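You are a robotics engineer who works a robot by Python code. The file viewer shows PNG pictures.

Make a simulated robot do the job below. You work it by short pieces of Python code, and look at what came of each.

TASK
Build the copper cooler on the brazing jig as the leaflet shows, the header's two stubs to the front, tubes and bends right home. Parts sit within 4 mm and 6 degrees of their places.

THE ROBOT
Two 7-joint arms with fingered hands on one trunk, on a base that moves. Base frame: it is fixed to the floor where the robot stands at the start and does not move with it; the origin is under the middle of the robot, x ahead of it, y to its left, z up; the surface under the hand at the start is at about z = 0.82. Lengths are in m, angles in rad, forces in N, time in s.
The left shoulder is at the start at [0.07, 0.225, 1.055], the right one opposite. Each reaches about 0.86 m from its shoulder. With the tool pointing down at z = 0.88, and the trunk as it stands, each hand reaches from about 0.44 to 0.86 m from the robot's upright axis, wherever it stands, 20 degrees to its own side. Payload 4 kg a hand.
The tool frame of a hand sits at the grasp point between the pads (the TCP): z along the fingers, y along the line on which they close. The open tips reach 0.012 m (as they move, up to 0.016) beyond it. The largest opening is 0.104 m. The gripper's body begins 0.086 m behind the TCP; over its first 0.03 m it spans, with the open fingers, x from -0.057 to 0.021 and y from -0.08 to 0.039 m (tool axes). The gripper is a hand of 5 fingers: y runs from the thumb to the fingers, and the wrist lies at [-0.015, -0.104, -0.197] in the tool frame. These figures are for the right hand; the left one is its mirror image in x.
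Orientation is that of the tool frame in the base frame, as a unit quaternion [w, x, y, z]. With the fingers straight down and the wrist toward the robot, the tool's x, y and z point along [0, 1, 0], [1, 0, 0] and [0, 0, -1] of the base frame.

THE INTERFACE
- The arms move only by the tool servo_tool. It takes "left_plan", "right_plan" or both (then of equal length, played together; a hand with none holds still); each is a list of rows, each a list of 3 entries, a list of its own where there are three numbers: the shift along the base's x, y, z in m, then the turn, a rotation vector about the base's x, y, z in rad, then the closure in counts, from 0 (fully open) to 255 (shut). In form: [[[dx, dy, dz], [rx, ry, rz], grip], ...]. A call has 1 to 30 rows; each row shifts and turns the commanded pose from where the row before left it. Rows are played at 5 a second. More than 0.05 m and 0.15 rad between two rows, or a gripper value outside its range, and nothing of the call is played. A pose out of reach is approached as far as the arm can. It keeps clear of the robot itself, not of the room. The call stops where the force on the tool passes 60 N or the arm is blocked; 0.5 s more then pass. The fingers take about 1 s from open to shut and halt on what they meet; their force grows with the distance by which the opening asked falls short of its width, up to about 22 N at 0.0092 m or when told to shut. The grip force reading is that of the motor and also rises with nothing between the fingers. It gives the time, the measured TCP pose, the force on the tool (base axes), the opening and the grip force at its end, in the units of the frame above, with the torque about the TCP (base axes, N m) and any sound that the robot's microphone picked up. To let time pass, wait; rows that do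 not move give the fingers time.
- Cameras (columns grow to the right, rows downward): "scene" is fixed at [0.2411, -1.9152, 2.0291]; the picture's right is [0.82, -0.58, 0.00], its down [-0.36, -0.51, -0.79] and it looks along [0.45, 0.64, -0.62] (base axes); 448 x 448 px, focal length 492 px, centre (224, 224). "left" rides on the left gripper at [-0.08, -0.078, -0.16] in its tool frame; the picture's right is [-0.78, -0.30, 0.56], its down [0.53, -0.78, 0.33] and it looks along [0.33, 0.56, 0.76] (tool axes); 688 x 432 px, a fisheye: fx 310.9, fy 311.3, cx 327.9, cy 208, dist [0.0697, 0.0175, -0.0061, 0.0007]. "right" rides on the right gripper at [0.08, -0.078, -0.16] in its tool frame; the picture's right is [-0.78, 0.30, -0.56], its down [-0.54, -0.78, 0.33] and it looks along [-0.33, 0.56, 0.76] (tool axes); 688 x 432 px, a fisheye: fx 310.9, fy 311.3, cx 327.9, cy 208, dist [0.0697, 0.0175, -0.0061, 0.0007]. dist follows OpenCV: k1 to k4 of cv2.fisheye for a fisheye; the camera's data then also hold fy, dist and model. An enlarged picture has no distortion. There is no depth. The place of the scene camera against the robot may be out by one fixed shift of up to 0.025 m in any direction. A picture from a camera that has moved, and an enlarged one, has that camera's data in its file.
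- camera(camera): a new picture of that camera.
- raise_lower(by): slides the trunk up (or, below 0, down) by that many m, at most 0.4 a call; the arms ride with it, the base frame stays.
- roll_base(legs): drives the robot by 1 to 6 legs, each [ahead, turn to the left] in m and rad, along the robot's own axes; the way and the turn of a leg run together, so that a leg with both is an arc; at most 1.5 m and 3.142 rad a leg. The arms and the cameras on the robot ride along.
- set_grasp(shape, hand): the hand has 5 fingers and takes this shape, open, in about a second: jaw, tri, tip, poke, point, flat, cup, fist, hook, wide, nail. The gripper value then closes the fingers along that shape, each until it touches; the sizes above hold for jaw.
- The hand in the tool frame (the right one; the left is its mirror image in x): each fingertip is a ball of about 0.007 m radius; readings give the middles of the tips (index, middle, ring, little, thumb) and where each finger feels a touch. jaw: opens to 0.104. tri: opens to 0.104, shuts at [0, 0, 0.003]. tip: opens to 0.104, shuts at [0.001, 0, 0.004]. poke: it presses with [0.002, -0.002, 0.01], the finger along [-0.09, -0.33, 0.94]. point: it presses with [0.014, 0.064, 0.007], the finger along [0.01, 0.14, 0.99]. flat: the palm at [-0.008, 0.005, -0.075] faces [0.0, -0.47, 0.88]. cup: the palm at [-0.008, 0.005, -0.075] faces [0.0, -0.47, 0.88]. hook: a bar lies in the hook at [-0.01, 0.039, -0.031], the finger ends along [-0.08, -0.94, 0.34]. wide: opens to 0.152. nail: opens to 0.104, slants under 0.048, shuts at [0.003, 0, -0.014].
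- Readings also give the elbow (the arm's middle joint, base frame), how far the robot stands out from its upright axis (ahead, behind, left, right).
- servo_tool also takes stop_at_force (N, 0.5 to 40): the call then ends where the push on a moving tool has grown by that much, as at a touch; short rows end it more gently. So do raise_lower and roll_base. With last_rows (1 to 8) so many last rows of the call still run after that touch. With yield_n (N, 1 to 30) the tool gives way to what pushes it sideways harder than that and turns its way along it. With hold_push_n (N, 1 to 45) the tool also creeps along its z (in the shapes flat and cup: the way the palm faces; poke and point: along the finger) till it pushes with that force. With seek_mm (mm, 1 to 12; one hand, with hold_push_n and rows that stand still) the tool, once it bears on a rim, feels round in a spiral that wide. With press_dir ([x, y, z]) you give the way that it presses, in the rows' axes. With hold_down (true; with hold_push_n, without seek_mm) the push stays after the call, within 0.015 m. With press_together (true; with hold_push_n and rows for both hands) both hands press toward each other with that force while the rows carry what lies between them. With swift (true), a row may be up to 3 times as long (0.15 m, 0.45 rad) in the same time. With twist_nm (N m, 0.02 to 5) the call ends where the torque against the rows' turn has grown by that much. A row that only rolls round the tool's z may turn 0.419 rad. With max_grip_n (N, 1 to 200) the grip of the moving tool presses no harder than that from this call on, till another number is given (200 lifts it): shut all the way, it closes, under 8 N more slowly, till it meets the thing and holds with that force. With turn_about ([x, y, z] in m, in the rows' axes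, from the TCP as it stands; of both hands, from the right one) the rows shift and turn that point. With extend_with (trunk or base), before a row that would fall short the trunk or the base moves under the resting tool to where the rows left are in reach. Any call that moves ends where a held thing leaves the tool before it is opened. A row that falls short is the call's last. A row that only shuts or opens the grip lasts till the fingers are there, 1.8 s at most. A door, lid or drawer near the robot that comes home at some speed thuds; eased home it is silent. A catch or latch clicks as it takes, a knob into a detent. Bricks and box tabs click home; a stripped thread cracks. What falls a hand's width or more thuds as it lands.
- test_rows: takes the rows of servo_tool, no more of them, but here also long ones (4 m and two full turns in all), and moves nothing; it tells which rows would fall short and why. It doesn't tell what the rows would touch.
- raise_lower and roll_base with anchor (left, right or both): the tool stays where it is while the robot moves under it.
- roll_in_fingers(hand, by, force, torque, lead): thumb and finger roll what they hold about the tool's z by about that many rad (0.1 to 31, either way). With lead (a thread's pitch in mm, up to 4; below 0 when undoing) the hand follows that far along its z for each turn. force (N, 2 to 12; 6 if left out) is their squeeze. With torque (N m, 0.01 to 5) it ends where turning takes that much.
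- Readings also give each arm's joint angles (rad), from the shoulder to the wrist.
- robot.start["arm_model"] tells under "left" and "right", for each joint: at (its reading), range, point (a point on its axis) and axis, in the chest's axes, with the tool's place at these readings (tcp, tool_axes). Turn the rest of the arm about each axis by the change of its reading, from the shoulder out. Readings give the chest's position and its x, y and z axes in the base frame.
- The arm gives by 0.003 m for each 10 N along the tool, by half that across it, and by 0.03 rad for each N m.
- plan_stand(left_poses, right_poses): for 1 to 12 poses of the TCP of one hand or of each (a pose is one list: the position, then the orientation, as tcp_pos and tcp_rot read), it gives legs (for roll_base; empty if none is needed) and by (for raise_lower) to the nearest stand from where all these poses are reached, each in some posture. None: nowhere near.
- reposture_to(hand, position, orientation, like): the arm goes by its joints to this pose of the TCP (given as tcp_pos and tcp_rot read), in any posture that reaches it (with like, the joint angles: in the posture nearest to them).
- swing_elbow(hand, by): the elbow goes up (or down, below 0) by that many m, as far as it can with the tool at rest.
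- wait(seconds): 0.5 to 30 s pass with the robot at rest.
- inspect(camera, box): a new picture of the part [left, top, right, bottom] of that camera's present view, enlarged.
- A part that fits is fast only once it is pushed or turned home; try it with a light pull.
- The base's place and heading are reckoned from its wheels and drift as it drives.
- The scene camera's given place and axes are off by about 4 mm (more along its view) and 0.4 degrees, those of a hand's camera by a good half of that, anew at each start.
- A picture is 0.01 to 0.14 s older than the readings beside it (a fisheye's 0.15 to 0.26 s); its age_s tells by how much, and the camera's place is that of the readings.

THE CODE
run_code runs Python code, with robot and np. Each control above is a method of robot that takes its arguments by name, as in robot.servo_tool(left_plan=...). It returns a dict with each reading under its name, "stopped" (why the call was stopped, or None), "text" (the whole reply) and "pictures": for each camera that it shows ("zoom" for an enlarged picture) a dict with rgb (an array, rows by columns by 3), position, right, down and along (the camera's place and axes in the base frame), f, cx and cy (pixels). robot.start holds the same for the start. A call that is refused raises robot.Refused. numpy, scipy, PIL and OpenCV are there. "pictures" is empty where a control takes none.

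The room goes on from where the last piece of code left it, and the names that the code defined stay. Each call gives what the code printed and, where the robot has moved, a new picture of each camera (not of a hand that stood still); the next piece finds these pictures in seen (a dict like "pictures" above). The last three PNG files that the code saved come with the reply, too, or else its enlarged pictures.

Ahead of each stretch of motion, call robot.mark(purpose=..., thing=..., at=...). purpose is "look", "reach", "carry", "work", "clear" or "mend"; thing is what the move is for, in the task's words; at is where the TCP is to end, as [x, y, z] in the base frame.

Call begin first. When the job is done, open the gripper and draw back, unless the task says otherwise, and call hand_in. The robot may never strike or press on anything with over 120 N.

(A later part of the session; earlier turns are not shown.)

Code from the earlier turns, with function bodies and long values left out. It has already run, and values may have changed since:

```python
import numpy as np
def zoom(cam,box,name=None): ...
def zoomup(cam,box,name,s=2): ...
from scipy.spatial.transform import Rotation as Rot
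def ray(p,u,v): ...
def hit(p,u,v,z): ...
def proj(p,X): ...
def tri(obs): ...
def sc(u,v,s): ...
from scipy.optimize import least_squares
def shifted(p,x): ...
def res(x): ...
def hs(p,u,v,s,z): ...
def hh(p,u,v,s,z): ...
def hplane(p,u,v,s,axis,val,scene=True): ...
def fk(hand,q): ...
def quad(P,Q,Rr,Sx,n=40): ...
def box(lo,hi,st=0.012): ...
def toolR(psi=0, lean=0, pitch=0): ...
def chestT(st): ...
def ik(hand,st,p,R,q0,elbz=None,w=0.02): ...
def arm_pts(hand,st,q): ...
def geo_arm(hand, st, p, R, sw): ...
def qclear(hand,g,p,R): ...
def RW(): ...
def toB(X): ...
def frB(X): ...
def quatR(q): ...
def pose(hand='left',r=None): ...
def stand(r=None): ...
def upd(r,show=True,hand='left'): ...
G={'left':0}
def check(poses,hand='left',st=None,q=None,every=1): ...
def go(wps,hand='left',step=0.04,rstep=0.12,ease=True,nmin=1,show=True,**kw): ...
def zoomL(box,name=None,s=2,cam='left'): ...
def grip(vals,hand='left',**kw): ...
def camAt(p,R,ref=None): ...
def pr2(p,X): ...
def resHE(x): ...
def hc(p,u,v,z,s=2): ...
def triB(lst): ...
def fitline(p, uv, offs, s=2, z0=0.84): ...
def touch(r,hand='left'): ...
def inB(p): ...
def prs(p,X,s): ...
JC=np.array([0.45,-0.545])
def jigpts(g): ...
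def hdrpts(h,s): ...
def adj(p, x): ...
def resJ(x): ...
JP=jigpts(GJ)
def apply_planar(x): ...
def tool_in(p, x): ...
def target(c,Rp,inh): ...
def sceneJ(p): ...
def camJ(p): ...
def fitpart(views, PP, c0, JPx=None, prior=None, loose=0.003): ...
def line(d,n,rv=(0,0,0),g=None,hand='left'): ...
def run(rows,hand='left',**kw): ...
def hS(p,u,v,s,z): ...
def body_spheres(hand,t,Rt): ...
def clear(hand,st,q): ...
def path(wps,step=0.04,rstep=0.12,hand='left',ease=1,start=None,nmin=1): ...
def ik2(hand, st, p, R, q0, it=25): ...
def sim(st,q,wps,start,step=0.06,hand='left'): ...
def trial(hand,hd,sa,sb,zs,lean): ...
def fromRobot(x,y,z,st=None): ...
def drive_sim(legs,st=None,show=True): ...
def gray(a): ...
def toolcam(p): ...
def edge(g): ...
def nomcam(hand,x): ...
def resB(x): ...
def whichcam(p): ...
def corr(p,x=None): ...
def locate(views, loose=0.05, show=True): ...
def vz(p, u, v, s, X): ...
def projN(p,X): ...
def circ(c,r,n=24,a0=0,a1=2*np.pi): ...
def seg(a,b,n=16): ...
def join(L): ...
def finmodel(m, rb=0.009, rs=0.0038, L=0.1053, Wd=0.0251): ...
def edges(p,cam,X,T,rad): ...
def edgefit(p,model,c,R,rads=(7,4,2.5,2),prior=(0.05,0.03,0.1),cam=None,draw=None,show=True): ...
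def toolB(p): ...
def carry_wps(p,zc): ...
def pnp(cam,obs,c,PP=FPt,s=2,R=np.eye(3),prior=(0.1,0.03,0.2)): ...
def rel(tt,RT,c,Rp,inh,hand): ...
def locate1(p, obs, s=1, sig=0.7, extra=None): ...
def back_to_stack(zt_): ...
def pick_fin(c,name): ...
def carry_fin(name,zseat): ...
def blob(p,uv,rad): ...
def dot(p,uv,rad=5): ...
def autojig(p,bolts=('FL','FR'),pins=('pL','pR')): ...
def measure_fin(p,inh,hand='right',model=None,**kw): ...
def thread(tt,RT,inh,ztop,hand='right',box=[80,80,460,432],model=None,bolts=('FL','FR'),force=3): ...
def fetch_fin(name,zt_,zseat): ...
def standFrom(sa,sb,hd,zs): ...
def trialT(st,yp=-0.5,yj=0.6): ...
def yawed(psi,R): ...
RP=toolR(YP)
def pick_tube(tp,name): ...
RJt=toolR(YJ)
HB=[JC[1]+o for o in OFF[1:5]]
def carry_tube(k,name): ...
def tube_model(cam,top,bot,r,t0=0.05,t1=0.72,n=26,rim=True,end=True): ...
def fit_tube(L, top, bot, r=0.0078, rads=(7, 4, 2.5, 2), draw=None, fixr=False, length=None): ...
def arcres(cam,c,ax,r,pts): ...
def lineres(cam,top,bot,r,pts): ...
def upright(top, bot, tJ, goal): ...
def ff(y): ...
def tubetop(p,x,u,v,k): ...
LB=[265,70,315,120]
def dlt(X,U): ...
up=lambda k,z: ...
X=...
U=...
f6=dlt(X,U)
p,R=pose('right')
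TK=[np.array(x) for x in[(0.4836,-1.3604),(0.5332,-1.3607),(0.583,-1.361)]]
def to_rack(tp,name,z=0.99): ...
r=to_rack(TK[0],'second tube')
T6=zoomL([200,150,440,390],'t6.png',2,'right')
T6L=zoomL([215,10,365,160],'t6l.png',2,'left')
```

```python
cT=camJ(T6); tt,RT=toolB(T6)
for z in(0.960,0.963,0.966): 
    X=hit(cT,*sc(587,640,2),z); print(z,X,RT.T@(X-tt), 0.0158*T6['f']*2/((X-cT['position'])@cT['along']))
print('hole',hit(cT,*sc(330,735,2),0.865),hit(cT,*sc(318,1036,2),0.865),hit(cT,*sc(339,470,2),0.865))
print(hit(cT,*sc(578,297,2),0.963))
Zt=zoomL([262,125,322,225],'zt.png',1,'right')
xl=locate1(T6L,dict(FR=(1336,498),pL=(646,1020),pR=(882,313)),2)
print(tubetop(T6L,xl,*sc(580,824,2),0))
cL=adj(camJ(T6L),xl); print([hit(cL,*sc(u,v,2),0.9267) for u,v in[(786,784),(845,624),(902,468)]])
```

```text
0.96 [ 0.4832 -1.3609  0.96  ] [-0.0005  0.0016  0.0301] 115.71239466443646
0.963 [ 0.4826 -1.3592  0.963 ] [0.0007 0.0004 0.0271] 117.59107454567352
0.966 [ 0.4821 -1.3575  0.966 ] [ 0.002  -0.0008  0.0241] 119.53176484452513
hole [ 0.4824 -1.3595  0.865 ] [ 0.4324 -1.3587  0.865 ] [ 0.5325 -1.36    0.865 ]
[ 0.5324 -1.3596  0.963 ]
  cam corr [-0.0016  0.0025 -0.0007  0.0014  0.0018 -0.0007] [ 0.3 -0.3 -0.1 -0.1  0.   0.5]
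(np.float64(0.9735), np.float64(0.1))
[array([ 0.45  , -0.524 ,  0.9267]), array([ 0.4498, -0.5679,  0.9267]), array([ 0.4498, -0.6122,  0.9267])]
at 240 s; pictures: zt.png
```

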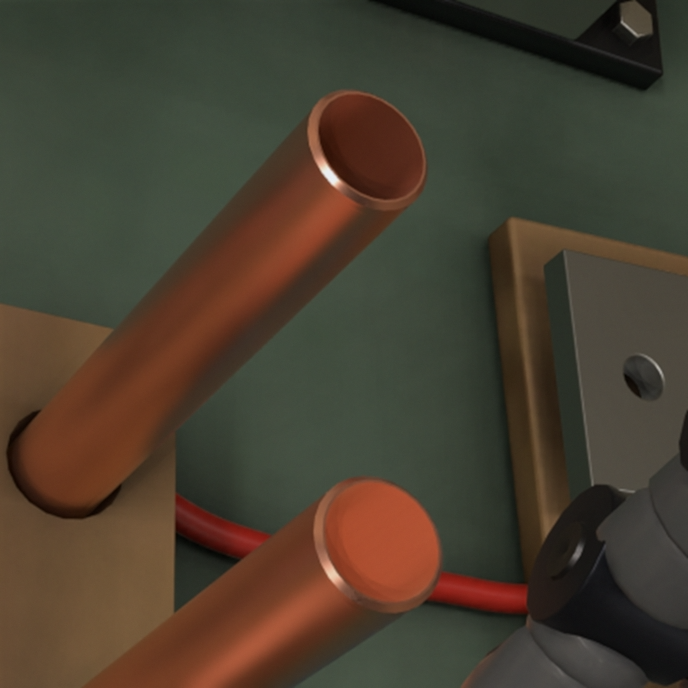

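```python
def pick_tube(X,name):
    # X: top of the tube in the present readings' frame
    g=np.array([X[0],X[1],0.950])-0.0005*RP[:,1]
    robot.mark(purpose='reach',thing=name,at=list(frB(g)))
    r=go([(g+[0,0,0.022],RP,160),(g,RP,170)],'right',step=0.016,ease=1)
    r=grip([215,238],'right'); print(touch(r,'right')); return r
def carry_tube(k,name):
    c=G['right']; p,R=pose('right'); e=np.array([JC[0]-0.0008,HB[k]-0.0008,1.054])-0.0005*RJt[:,1]
    robot.mark(purpose='carry',thing=name,at=list(frB(e-[0,0,0.097])))
    wps=[(p+[0,0,0.03],RP,c),(p+[0,0,0.055],RP,c),([0.55*p[0]+0.45*0.46,-1.30,1.06],RP,c),([0.50,-1.0,1.08],toolR(-0.1),c),([0.495,HB[k]-0.11,1.087],toolR(0.25),c),(e+[0.006,-0.005,0.018],RJt,c),(e,RJt,c)]
    rows,poses=path(wps,hand='right',step=0.04,ease=3); t_=robot.test_rows(right_plan=rows[:30])['text']; print(len(rows),t_[:30]); assert t_.startswith('every')
    return go(wps,'right',step=0.04,ease=3)
r=pick_tube(hit(cT,*sc(587,640,2),0.963),'second tube')
Zt=zoomL([230,200,400,370],'zt.png',1,'right')
```

```text
t 240.9 stop: None | tcp [ 0.4819 -1.3606  0.9487] F [-0.3, 0.5, -0.1] T [0.01, -0.01, 0.01] open 0.0355 grip 0.1
   stand [-0.051 -0.851  0.413  1.282] elbow [ 0.1295 -1.3547  1.3251] q [1.171, 1.984, -1.796, 1.782, 0.864, -0.546, 1.204] {}
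    ["right joints allow a turn about the tool's z of: [2.618, -0.175]"]
   err [-0.2428 -1.6512 -1.3   ] mm [ 0.0002  0.0045 -0.0036]
t 242.6 stop: None | tcp [ 0.4818 -1.361   0.9486] F [1.0, -0.3, 0.3] T [-0.03, -0.02, -0.01] open 0.0138 grip 15.2
   stand [-0.051 -0.851  0.413  1.282] elbow [ 0.1295 -1.3547  1.3251] q [1.171, 1.984, -1.796, 1.782, 0.86, -0.548, 1.204] {}
    ["right joints allow a turn about the tool's z of: [2.618, -0.175]"]
[[0.0091, 0.0135, 0.0032], [-0.0102, 0.0087, 0.0019], [-0.0252, -0.0074, -0.0592], [-0.0363, -0.0071, -0.066], [0.0011, -0.0082, 0.0009]]
['right_touch: [[0.0069, 0.011, 0.0034], [-0.0061, 0.0075, 0.0032], -, -, [0.0007, -0.0024, 0.0013]]']
at 243 s; pictures: scene, right, zt.png
```

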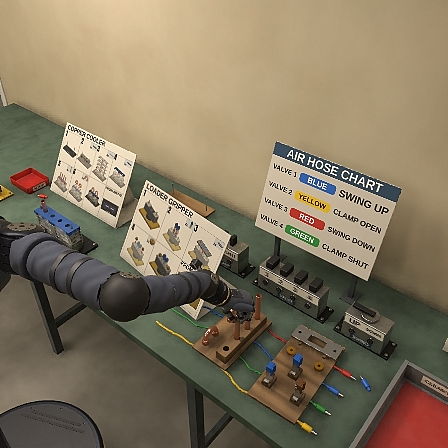

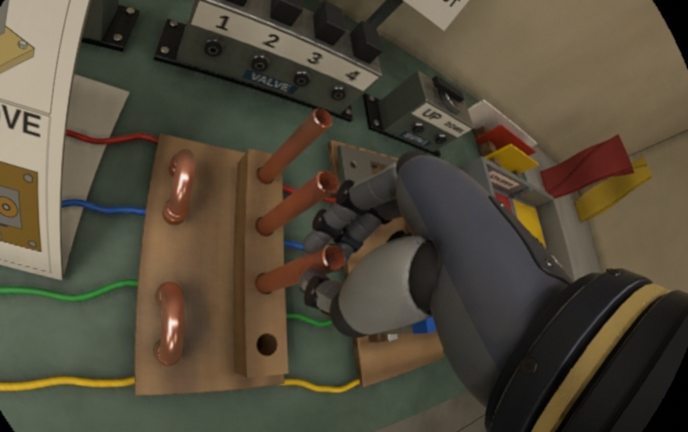

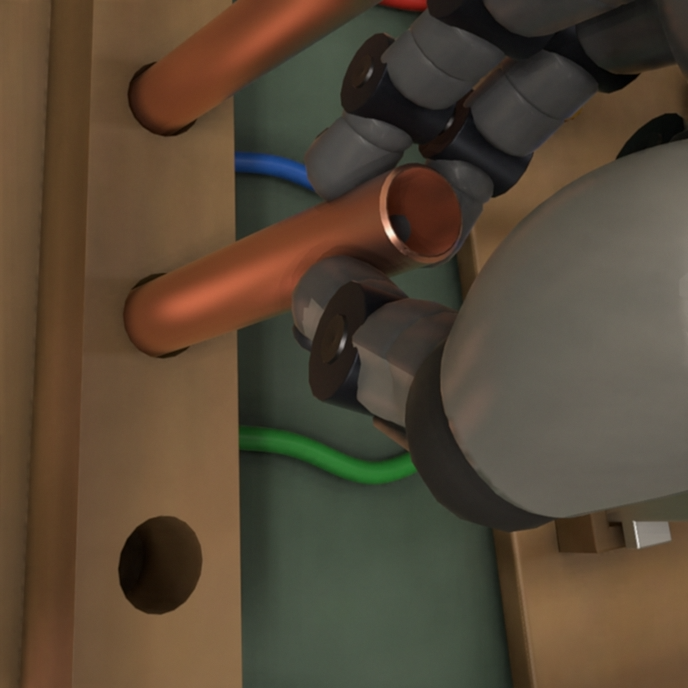

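```python
r=carry_tube(1,'second tube'); print(touch(r,'right'),r['right_fingertips'])
T4=zoomL([130,170,380,420],'t4.png',2,'right')
Ra=zoomL([225,225,355,335],'ra2.png',1,'right')
Lc=zoomL([225,15,325,115],'lc2.png',2,'left')
```

```text
27 every row is in reach
right fi
t 248.5 stop: None | tcp [ 0.4489 -0.5236  1.0565] F [0.1, 0.3, -0.8] T [0.03, -0.02, 0.01] open 0.0096 grip 6.1
   stand [-0.051 -0.851  0.413  1.282] elbow [ 0.3923 -0.8799  1.2116] q [1.351, 0.005, -1.377, 1.379, 0.679, -1.58, 1.351] {}
    ["right joints allow a turn about the tool's z of: [0.873, -2.094]"]
   err [0.2135 0.2925 2.5   ] mm [ 0.0057  0.0002 -0.0018]
['right_touch: [[0.0062, 0.009, 0.0044], [-0.0039, 0.0065, 0.004], -, -, [0.0013, -0.0051, 0.0034]]'] [[0.0078, 0.014, 0.0027], [-0.0085, 0.0109, 0.0042], [-0.0245, -0.0044, -0.0645], [-0.0368, -0.0065, -0.0699], [0.0001, -0.0105, 0.0017]]
at 249 s; pictures: scene, right, t4.png, ra2.png, lc2.png
```

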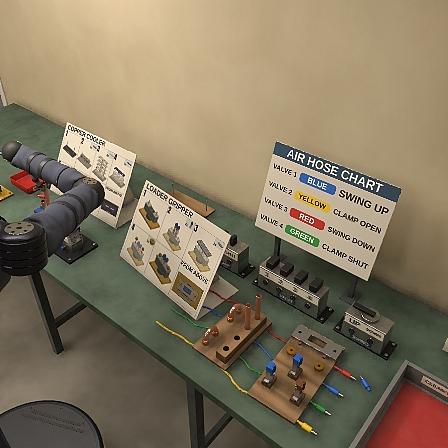

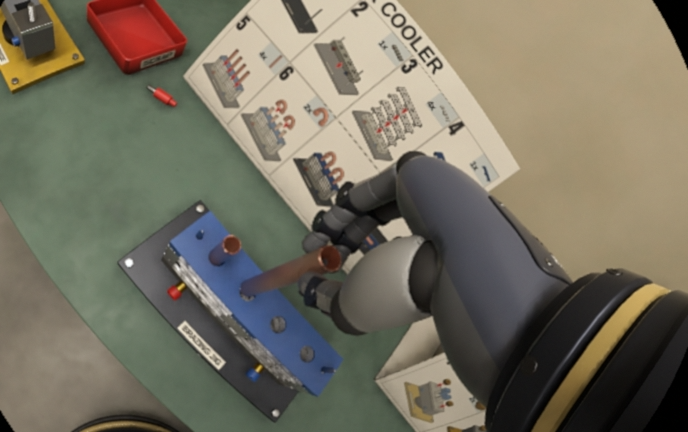

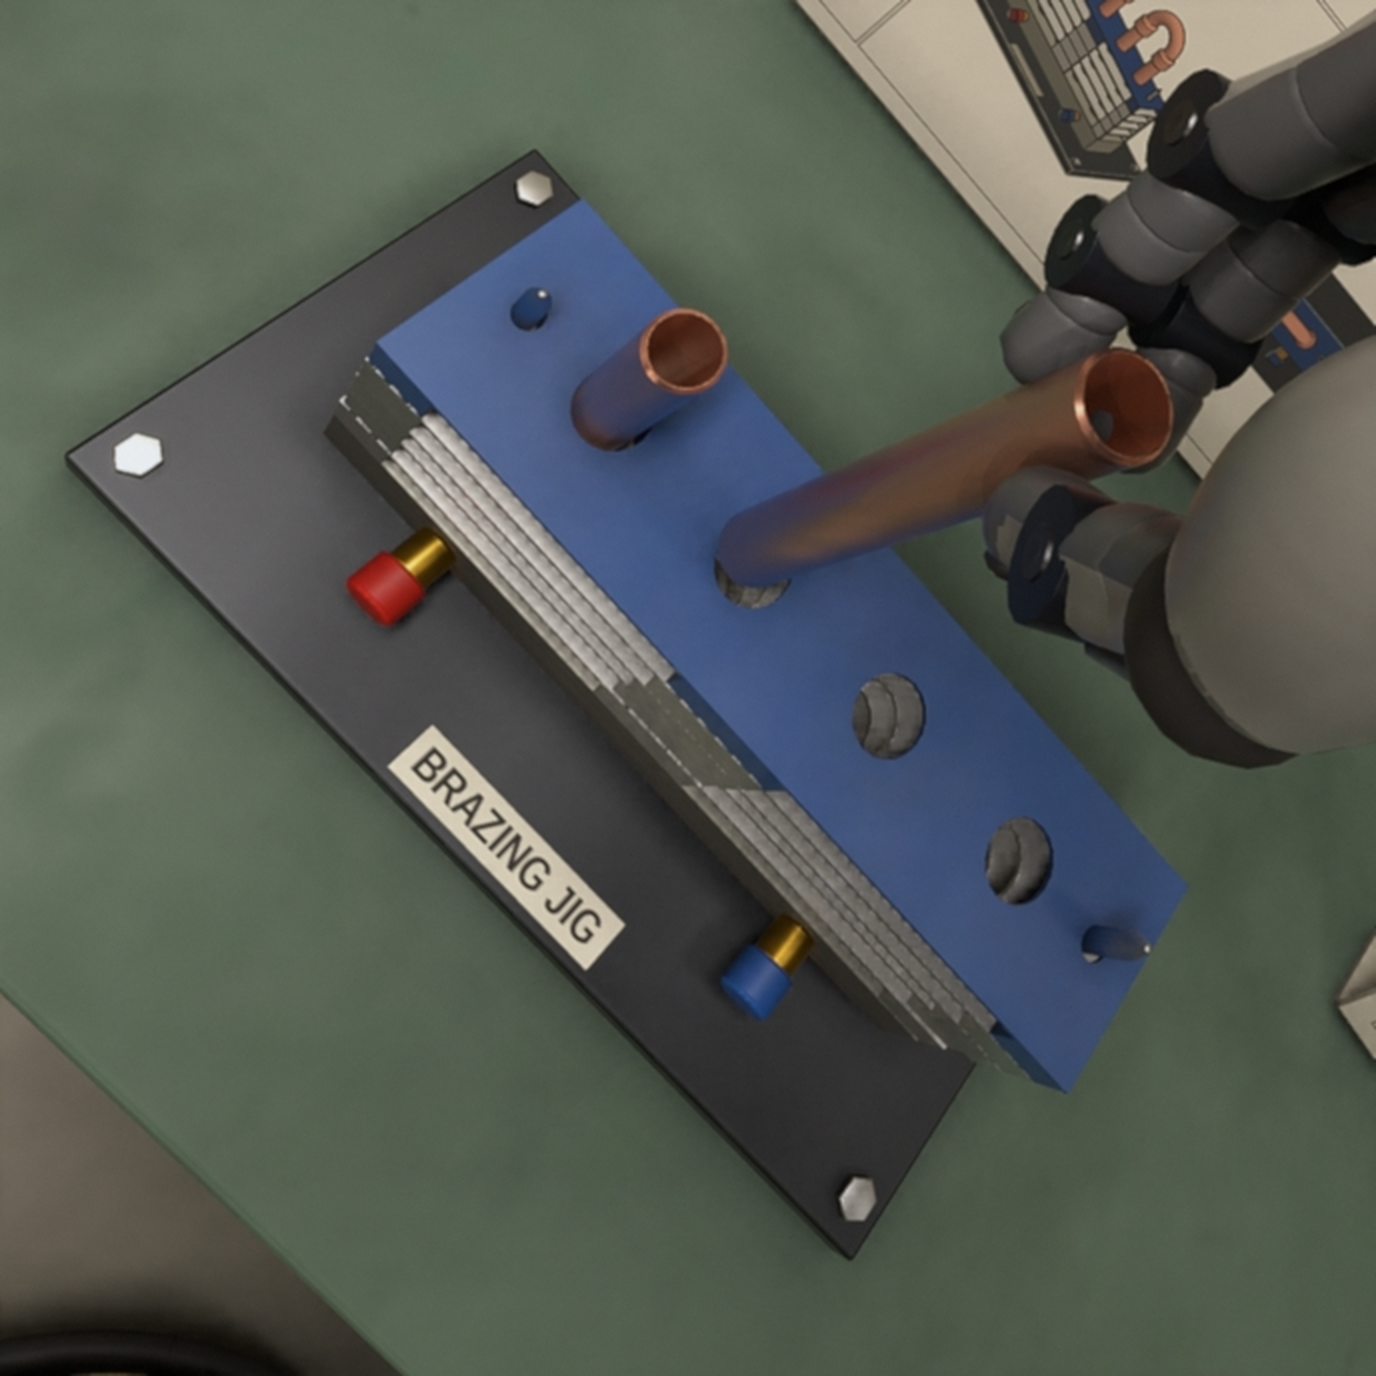

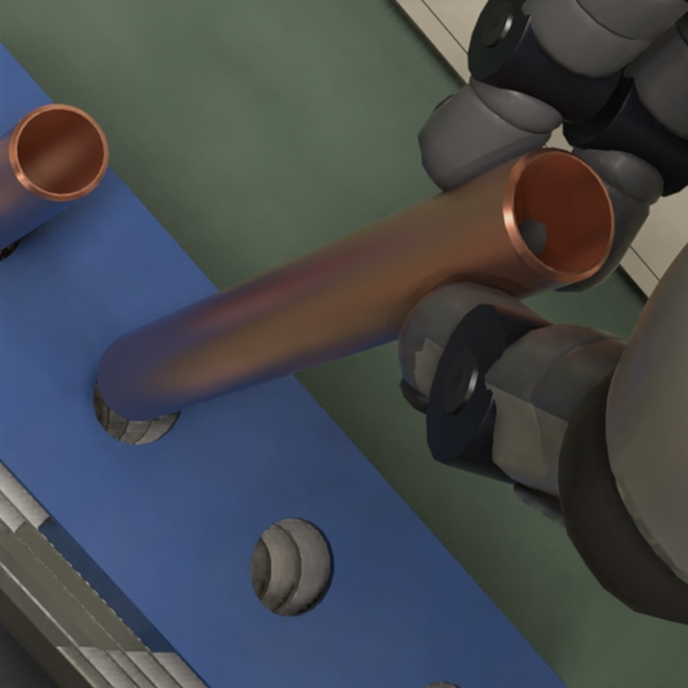

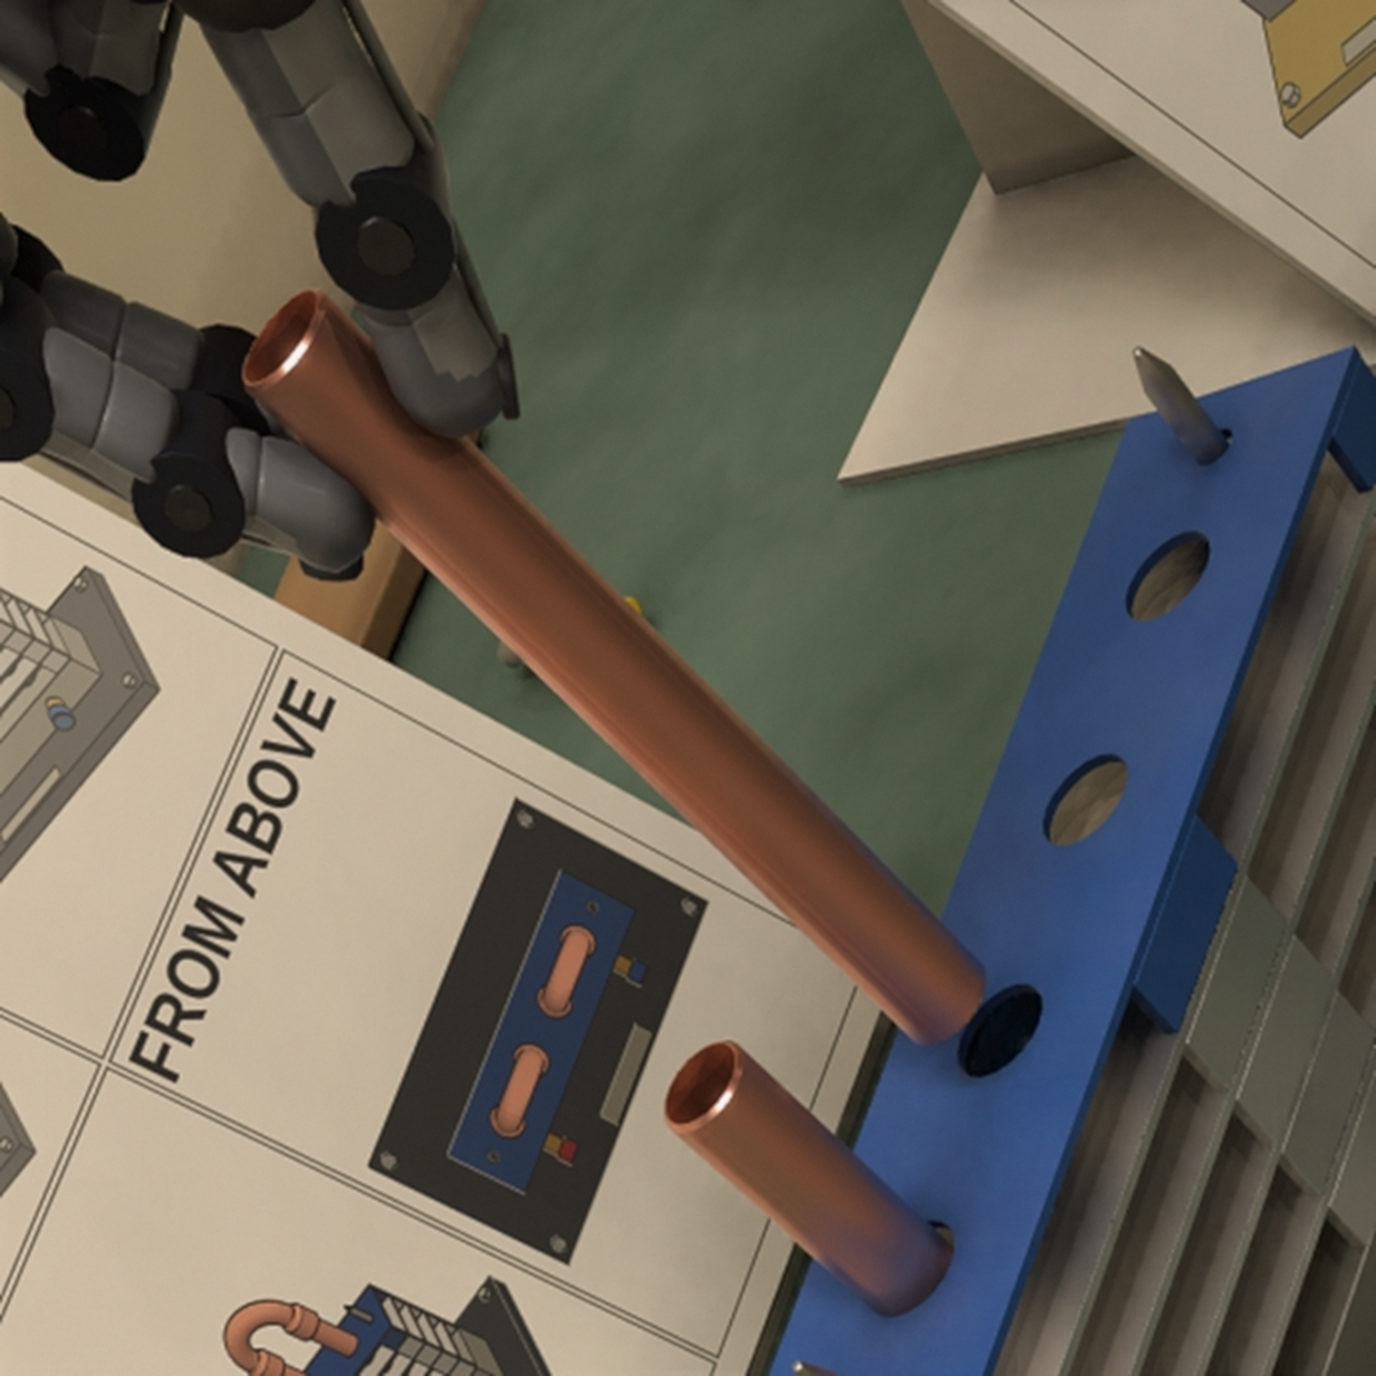

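```python
def tubefit(cRa,cLc,Rtop,Rarc,Rlines,Ltop,Larc,k):
    def ff(y):
        t,b,r=y[:3],y[3:6],0.0079; ax=(t-b)/np.linalg.norm(t-b)
        return np.r_[arcres(cRa,b,ax,r,Rarc),arcres(cLc,b,ax,r,[sc(*q,2) for q in Larc]),lineres(cRa,t,b,r,Rlines),proj(cRa,t)-Rtop,proj(cLc,t)-sc(*Ltop,2),(np.linalg.norm(t-b)-0.129)/0.0004]
    X0=tri([(cRa,*Rtop),(cLc,*sc(*Ltop,2))])[0]
    b0=hit(cRa,*np.mean([Rarc[0],Rarc[3],Rarc[-1],Rlines[0],Rlines[2]],0),X0[2]-0.129)
    s=least_squares(ff,np.r_[X0,b0],x_scale=0.001,diff_step=1e-5); y=s.x
    top,bot=y[:3],y[3:6]; ax=top-bot; print('top',top,'bot',bot,round(np.linalg.norm(ax),4),np.degrees(ax[:2]/np.linalg.norm(ax))); print(np.round(s.fun,1)); return top,bot
for k in range(4): JP['P%d'%(k+1)]=[0.45,JP['Hh%d'%(k+1)][1]-0.001,0.9267]
xr=locate1(T4,dict(FL=(138,455),BL=(534,188),FR=(857,1198),pL=(542,295),pR=(1148,948),P3=(889,716),P4=(1019,860)),2)
xl=locate1(Lc,dict(pR=(1139,353),pL=(798,1367),P2=(1000,1030),P3=(1086,800),P4=(1168,576)),2)
cRa=adj(camJ(Ra),xr); cLc=adj(camJ(Lc),xl)
top,bot=tubefit(cRa,cLc,(559,216),[(97,375),(103,400),(118,414),(138,420),(103,352)],[(220,291),(440,194),(181,411),(295,374),(398,340)],(286,339),[(985,982),(978,1008),(958,1032),(932,1044)],1)
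print('tube1 top',tri([(cRa,59,152),(cLc,*sc(704,1087,2))]),'hole',hit(cRa,291,567,0.9267),JP['P3'],tool_in(T4,xr)[0])
```

```text
cam corr [ 0.0015 -0.0005 -0.0006 -0.0007 -0.0011  0.0022] [ 0.2 -0.3 -0.3  0.3  0.6 -0.1 -0.4 -0.1 -1.5  0.2  0.7  0.1  0.9  0.1]
  cam corr [-0.0018  0.0028 -0.0008  0.0013  0.0016  0.0005] [ 0.2  0.3  0.1  0.3  0.1 -0.  -0.2 -0.2 -0.2 -0.1]
top [ 0.4512 -0.5201  1.0693] bot [ 0.4483 -0.5191  0.9396] 0.1298 [ 1.3069 -0.429 ]
[-0.1  0.1 -0.9 -0.8  0.4 -0.1  1.2  1.2 -0.2  0.4  0.4  1.7  0.7 -0.4  0.1  0.7 -0.6  1.9  1.9]
tube1 top (array([ 0.4507, -0.4789,  0.9733]), [np.float64(0.00013624310769721993), np.float64(0.00013624310769693517)]) hole [ 0.4497 -0.5678  0.9267] [0.45, np.float64(-0.5680580328168217), 0.9267] [ 0.4505 -0.5243  1.056 ]
at 249 s; pictures: none, as the robot has not moved
```

```python
def insert(top,bot,tJ,k,db=-0.0005,depth=0.094):
    pt,Rt_=upright(top,bot,tJ,[0.45,JP['Hh%d'%(k+1)][1]+db,0.932]); p,R=pose('right'); rv=Rot.from_matrix(Rt_@R.T).as_rotvec(); print(pt-p,rv)
    rows=line(pt-p,3,rv,hand='right')+line([0,0,-0.008],3,hand='right')+line([0,0,-(depth-0.008)],17,hand='right')
    r=run(rows,'right',stop_at_force=5); print(touch(r,'right'),r['right_fingertips']); return r
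r=insert(top,bot,tool_in(T4,xr)[0],1)
T5=zoomL([130,170,380,420],'t5.png',1,'right')
T5L=zoomL([225,15,345,135],'t5l.png',1,'left')
```

```text
[-0.0009 -0.0035 -0.0075] [-0.0075 -0.0228 -0.    ]
t 250.5 stop: stopped in row 7 (right hand): the force on the tool changed by as much as was asked; the commanded pose now lies on the row's line, as far along as the tool got | tcp [ 0.4472 -0.5251  1.0451] F [0.3, -0.2, 1.9] T [-0.02, -0.02, -0.03] open 0.0101 grip 10.2
   stand [-0.051 -0.851  0.413  1.282] elbow [ 0.3909 -0.8815  1.2082] q [1.332, 0.005, -1.398, 1.388, 0.649, -1.581, 1.361] {}
    ["right joints allow a turn about the tool's z of: [0.873, -2.269]", "stopped in row 7 (right hand): the force on the tool changed by as much as was asked; the commanded pose now lies on the row's line, as far along as the tool got"]
['right_touch: [[0.0077, 0.01, 0.004], [-0.0042, 0.0067, 0.0036], -, -, [0.0005, -0.0045, 0.0018]]'] [[0.0089, 0.0133, 0.003], [-0.0093, 0.0088, 0.003], [-0.0249, -0.0042, -0.0645], [-0.0368, -0.0065, -0.0699], [0.0013, -0.0102, 0.0021]]
at 250 s; pictures: scene, right, t5.png, t5l.png
```

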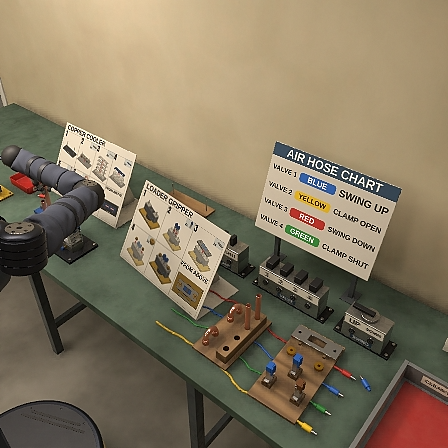

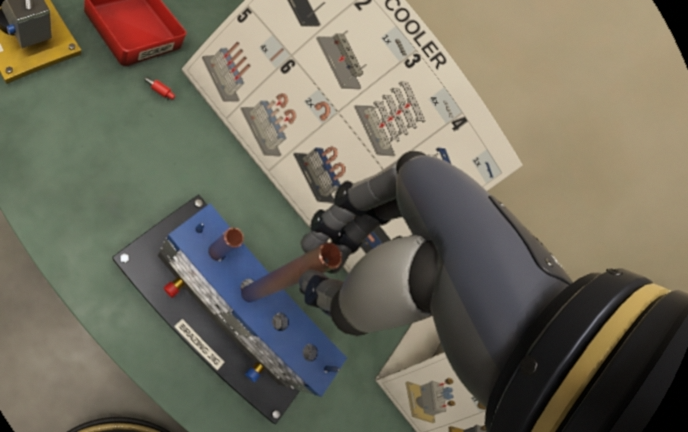

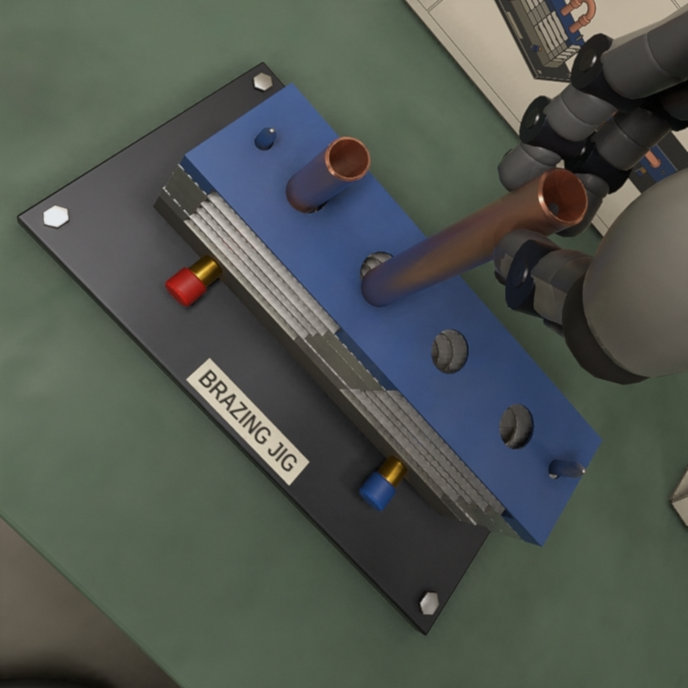

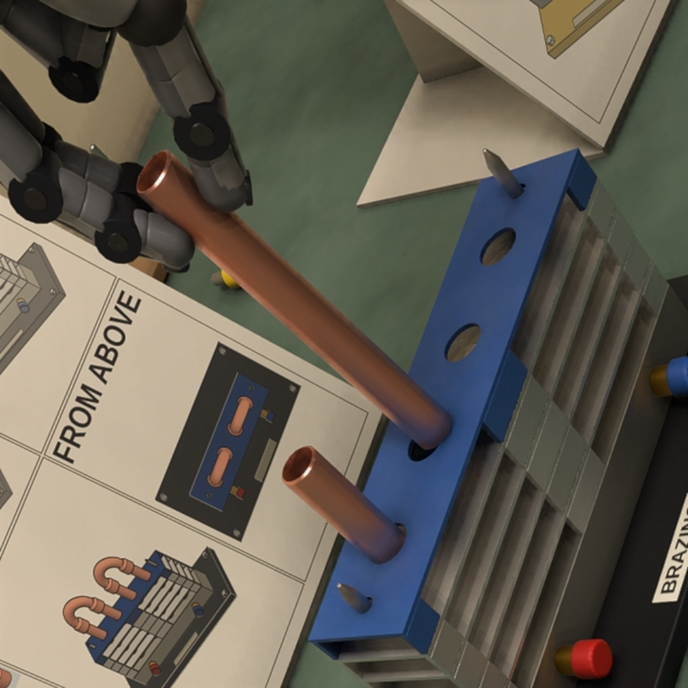

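```python
Ra=zoomL([225,225,355,335],'ra2.png',1,'right')
Lc=zoomL([225,15,325,115],'lc2.png',2,'left')
xr=locate1(T5,dict(FL=(55,216),BL=(262,81),FR=(429,603),pL=(273,131),pR=(584,471),P3=(449,351),P4=(516,426)),1)
```

```text
cam corr [ 0.0005  0.0009 -0.0009 -0.0008 -0.0015  0.0015] [ 0.5 -0.2  0.1  0.6 -0.2 -0.3 -1.4 -0.4 -1.7  0.   1.7  0.5  1.2  0. ]
at 250 s; pictures: ra2.png, lc2.png
```

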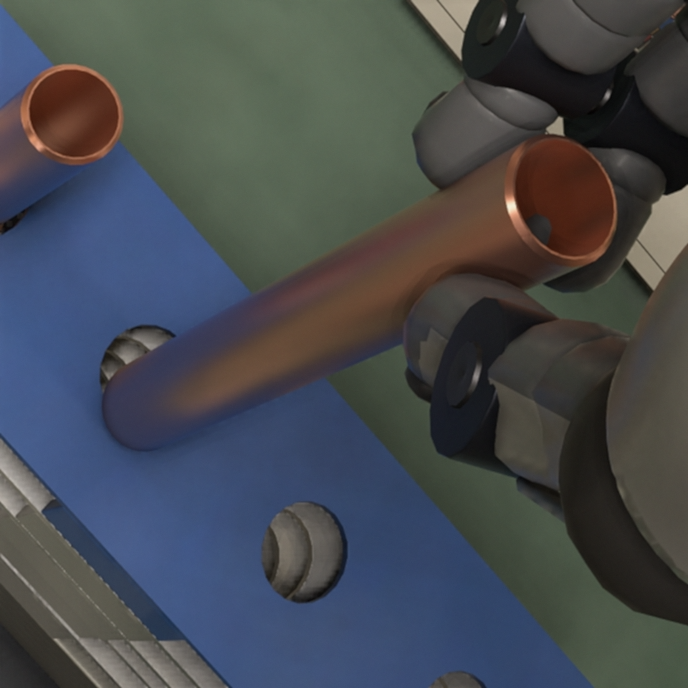

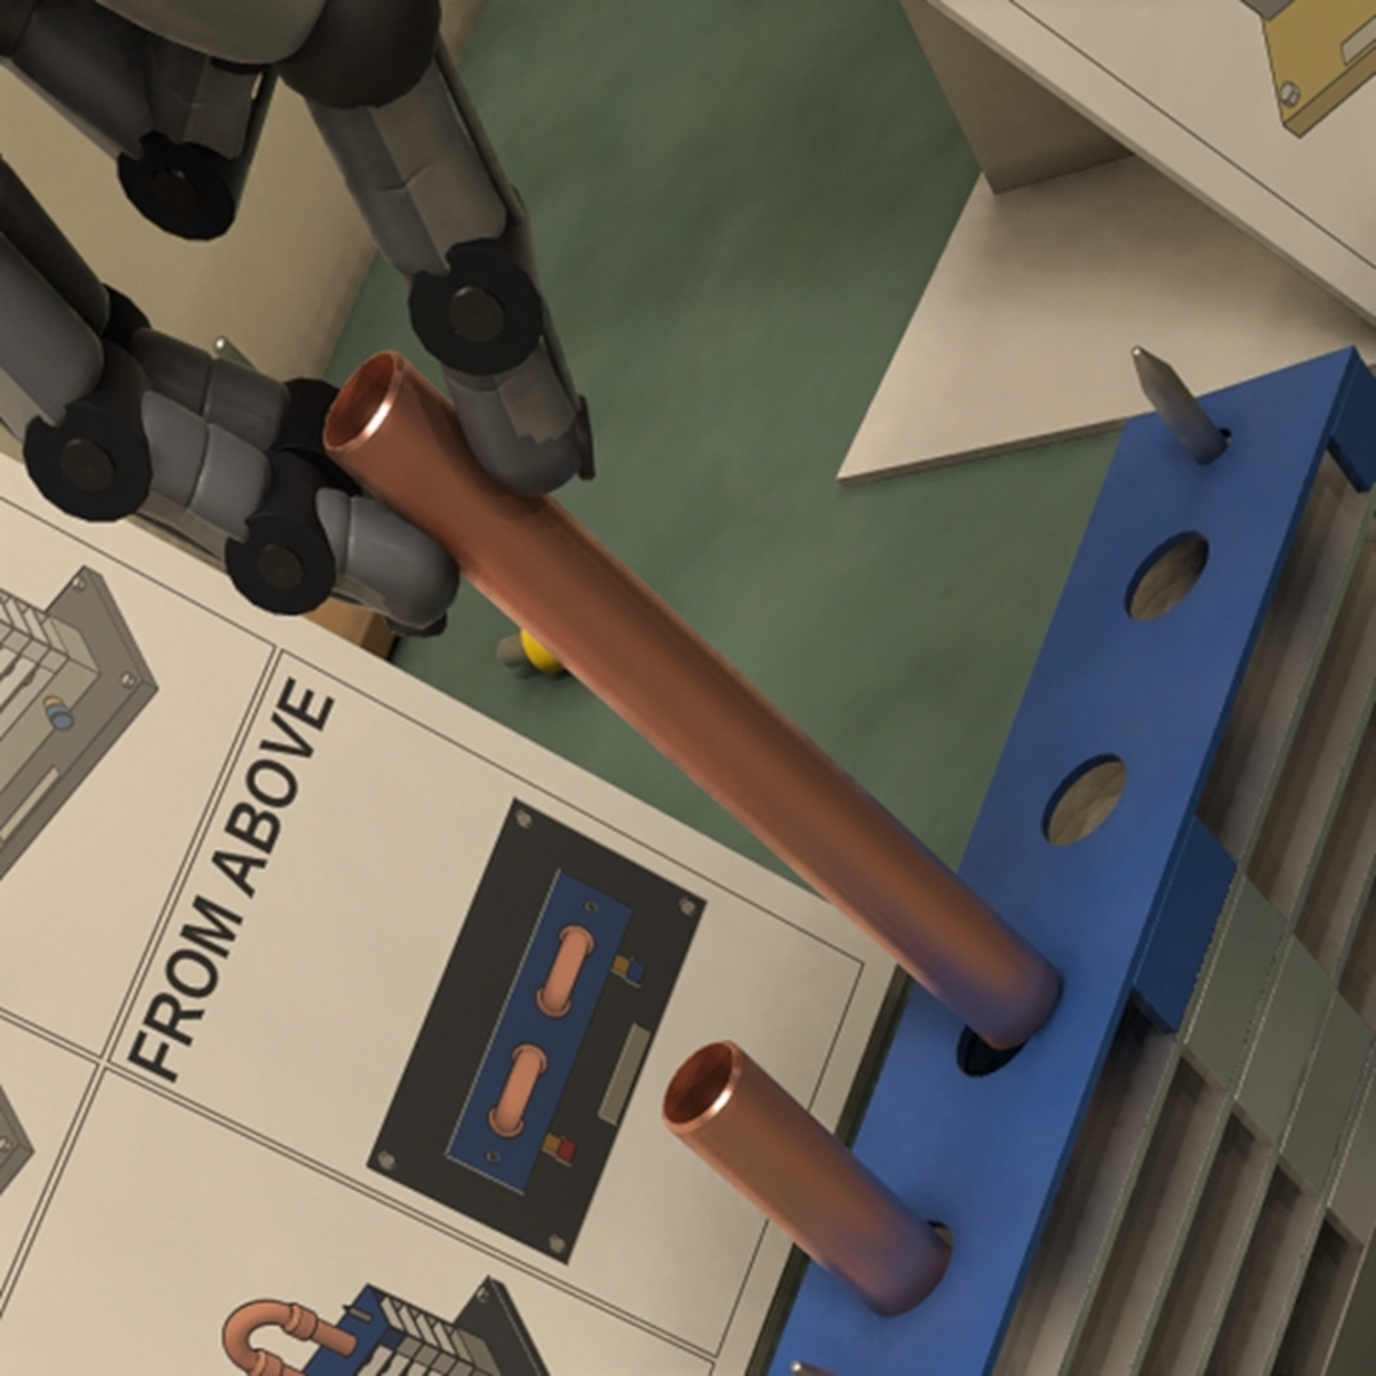

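```python
cRa=adj(camJ(Ra),xr); cLc=adj(camJ(Lc),xl)
top,bot=tubefit(cRa,cLc,(562,201),[(103,405),(109,430),(124,445),(145,450),(109,380)],[(176,336),(440,191),(250,413),(328,377),(402,343)],(366,402),[(1060,988),(1052,1014),(1032,1036),(1005,1049)],1)
tJ=tool_in(T5,xr)[0]
def hover(top,bot,tJ,k,db=-0.0007,z=0.9295,frac=1.0):
    pt,Rt_=upright(top,bot,tJ,[0.45,JP['Hh%d'%(k+1)][1]+db,z]); p,R=pose('right'); rv=Rot.from_matrix(Rt_@R.T).as_rotvec(); print(pt-p,rv); return pt-p,rv
d,rv=hover(top,bot,tJ,1)
robot.mark(purpose='mend',thing='second tube',at=list(frB([0.448,-0.525,0.958])))
r=run(line([0,0,0.003],1,hand='right')+line(d-[0,0,0.002],3,rv,hand='right'),'right'); print(touch(r,'right'),r['right_fingertips'])
Ra=zoomL([225,225,355,335],'ra2.png',1,'right')
Lc=zoomL([225,15,325,115],'lc2.png',2,'left')
```

```text
top [ 0.4503 -0.5211  1.0573] bot [ 0.4458 -0.5272  0.9276] 0.1299 [1.9721 2.7183]
[-0.8 -0.2 -0.3 -1.   0.6  1.3  1.8  0.6 -0.5  1.1  0.4  3.1  0.3 -1.8  0.1  1.4 -2.1  3.4  2.4]
[ 0.0002 -0.002   0.0019] [ 0.0475 -0.0344 -0.    ]
t 251.5 stop: None | tcp [ 0.4462 -0.5285  1.0443] F [-0.8, 0.4, -0.8] T [-0.01, 0.02, -0.02] open 0.0101 grip 8.5
   stand [-0.051 -0.851  0.413  1.282] elbow [ 0.3925 -0.8919  1.2038] q [1.319, 0.038, -1.403, 1.456, 0.602, -1.567, 1.408] {}
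    ["right joints allow a turn about the tool's z of: [1.047, -2.443]"]
['right_touch: [[0.0075, 0.0102, 0.0037], [-0.0055, 0.007, 0.0025], -, -, [0.0013, -0.0037, 0.0022]]'] [[0.0089, 0.014, 0.0048], [-0.009, 0.01, 0.0041], [-0.0249, -0.0042, -0.0645], [-0.0368, -0.0065, -0.0699], [0.0013, -0.0102, 0.0021]]
at 251 s; pictures: scene, ra2.png, lc2.png
```

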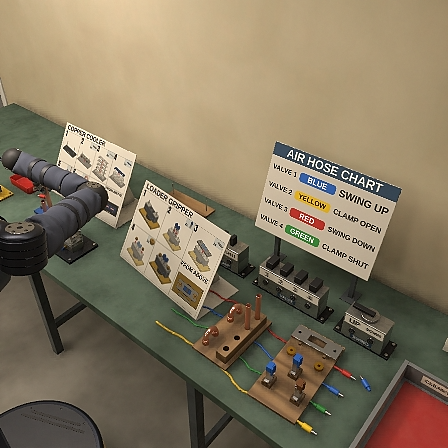

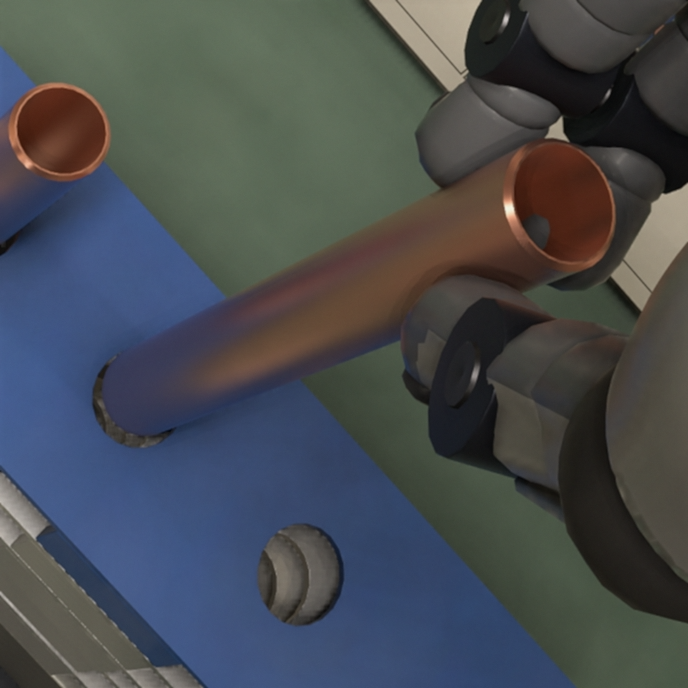

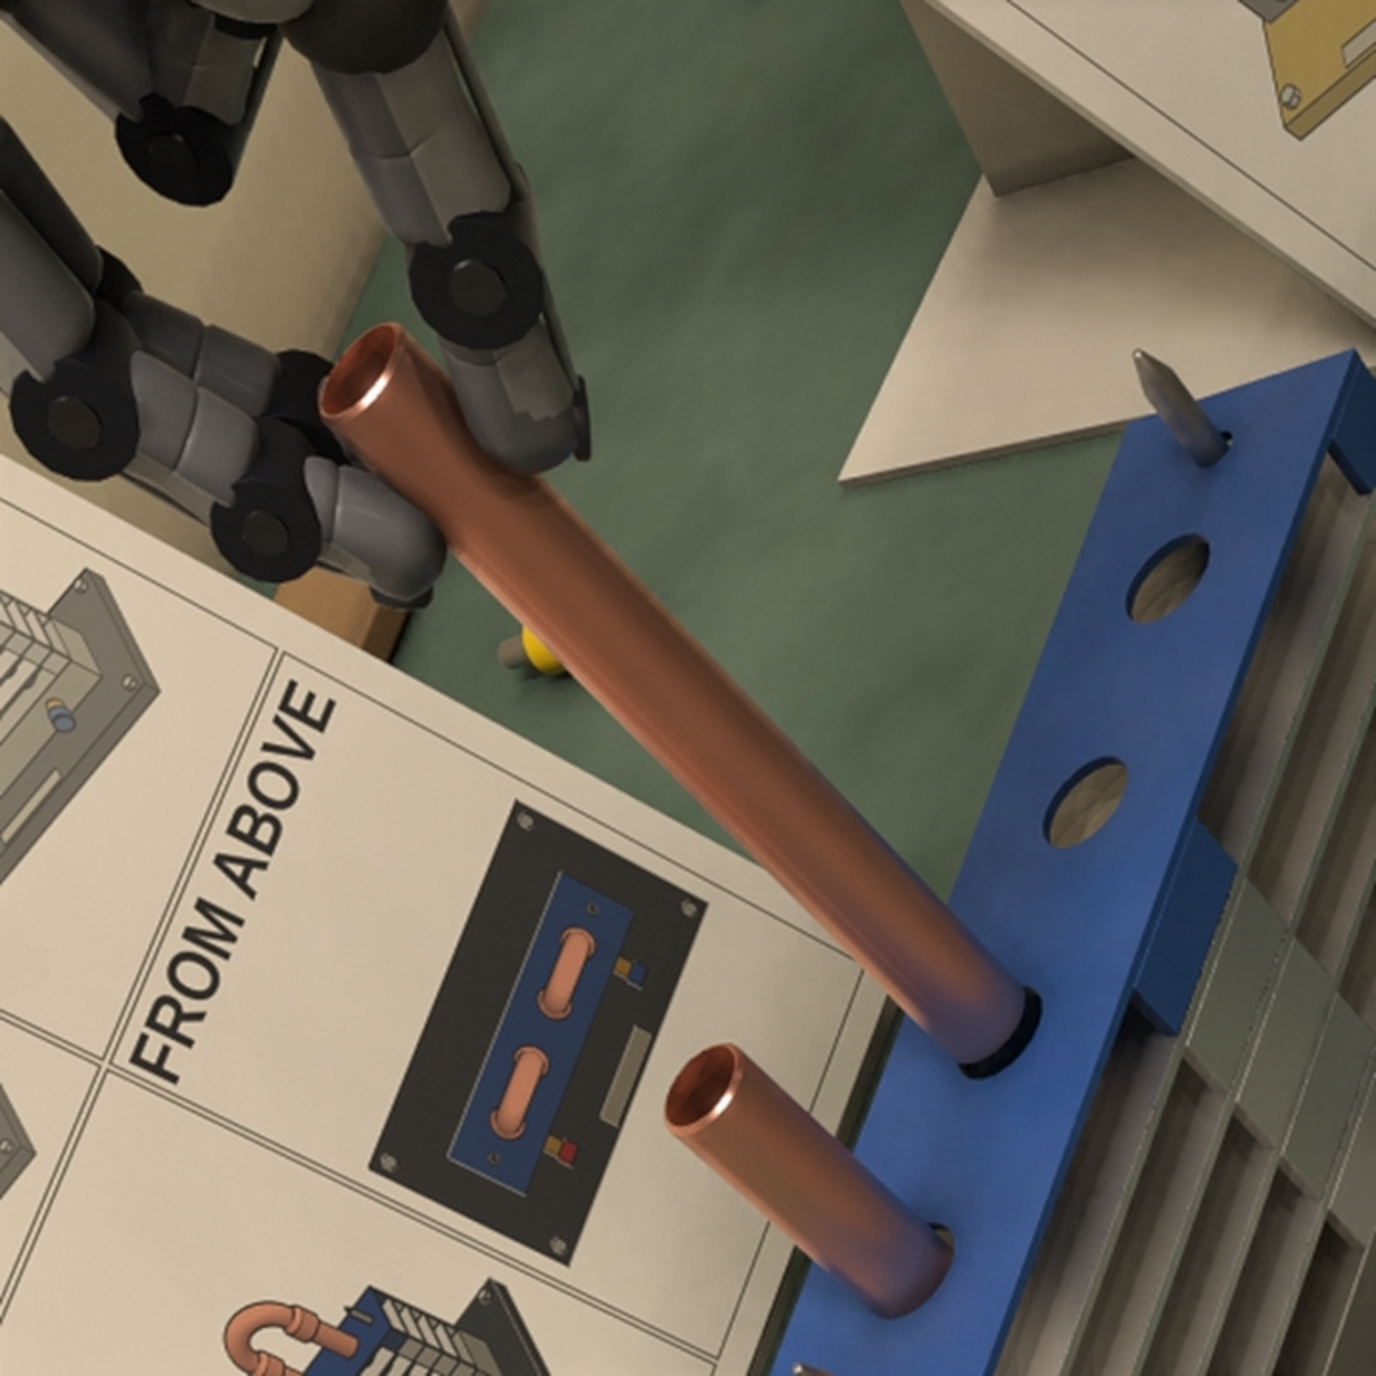

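```python
robot.mark(purpose='carry',thing='second tube',at=list(frB([0.447,-0.528,0.958])))
r=run(line([-0.0003,-0.0003,-0.005],1,hand='right')+line([0,0,-0.090],18,hand='right'),'right',stop_at_force=5); print(touch(r,'right'),r['right_fingertips'])
T5=zoomL([130,170,380,420],'t5.png',1,'right')
T5L=zoomL([225,15,345,135],'t5l.png',1,'left')
```

```text
t 252.6 stop: stopped in row 3 (right hand): the force on the tool changed by as much as was asked; the commanded pose now lies on the row's line, as far along as the tool got | tcp [ 0.447  -0.5275  1.0428] F [0.8, -0.6, -0.6] T [0.0, 0.02, 0.0] open 0.0103 grip 7.9
   stand [-0.051 -0.851  0.413  1.282] elbow [ 0.3944 -0.8895  1.1987] q [1.312, 0.035, -1.403, 1.454, 0.595, -1.567, 1.407] {}
    ["right joints allow a turn about the tool's z of: [1.047, -2.443]", "stopped in row 3 (right hand): the force on the tool changed by as much as was asked; the commanded pose now lies on the row's line, as far along as the tool got"]
['right_touch: [[0.0072, 0.0095, 0.0034], [-0.003, 0.0074, 0.0039], -, -, [0.0008, -0.0054, 0.0023]]'] [[0.0088, 0.0132, 0.0037], [-0.0091, 0.0089, 0.0039], [-0.0249, -0.0042, -0.0645], [-0.0368, -0.0065, -0.0699], [0.0013, -0.0102, 0.0021]]
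at 253 s; pictures: scene, right, t5.png, t5l.png
```

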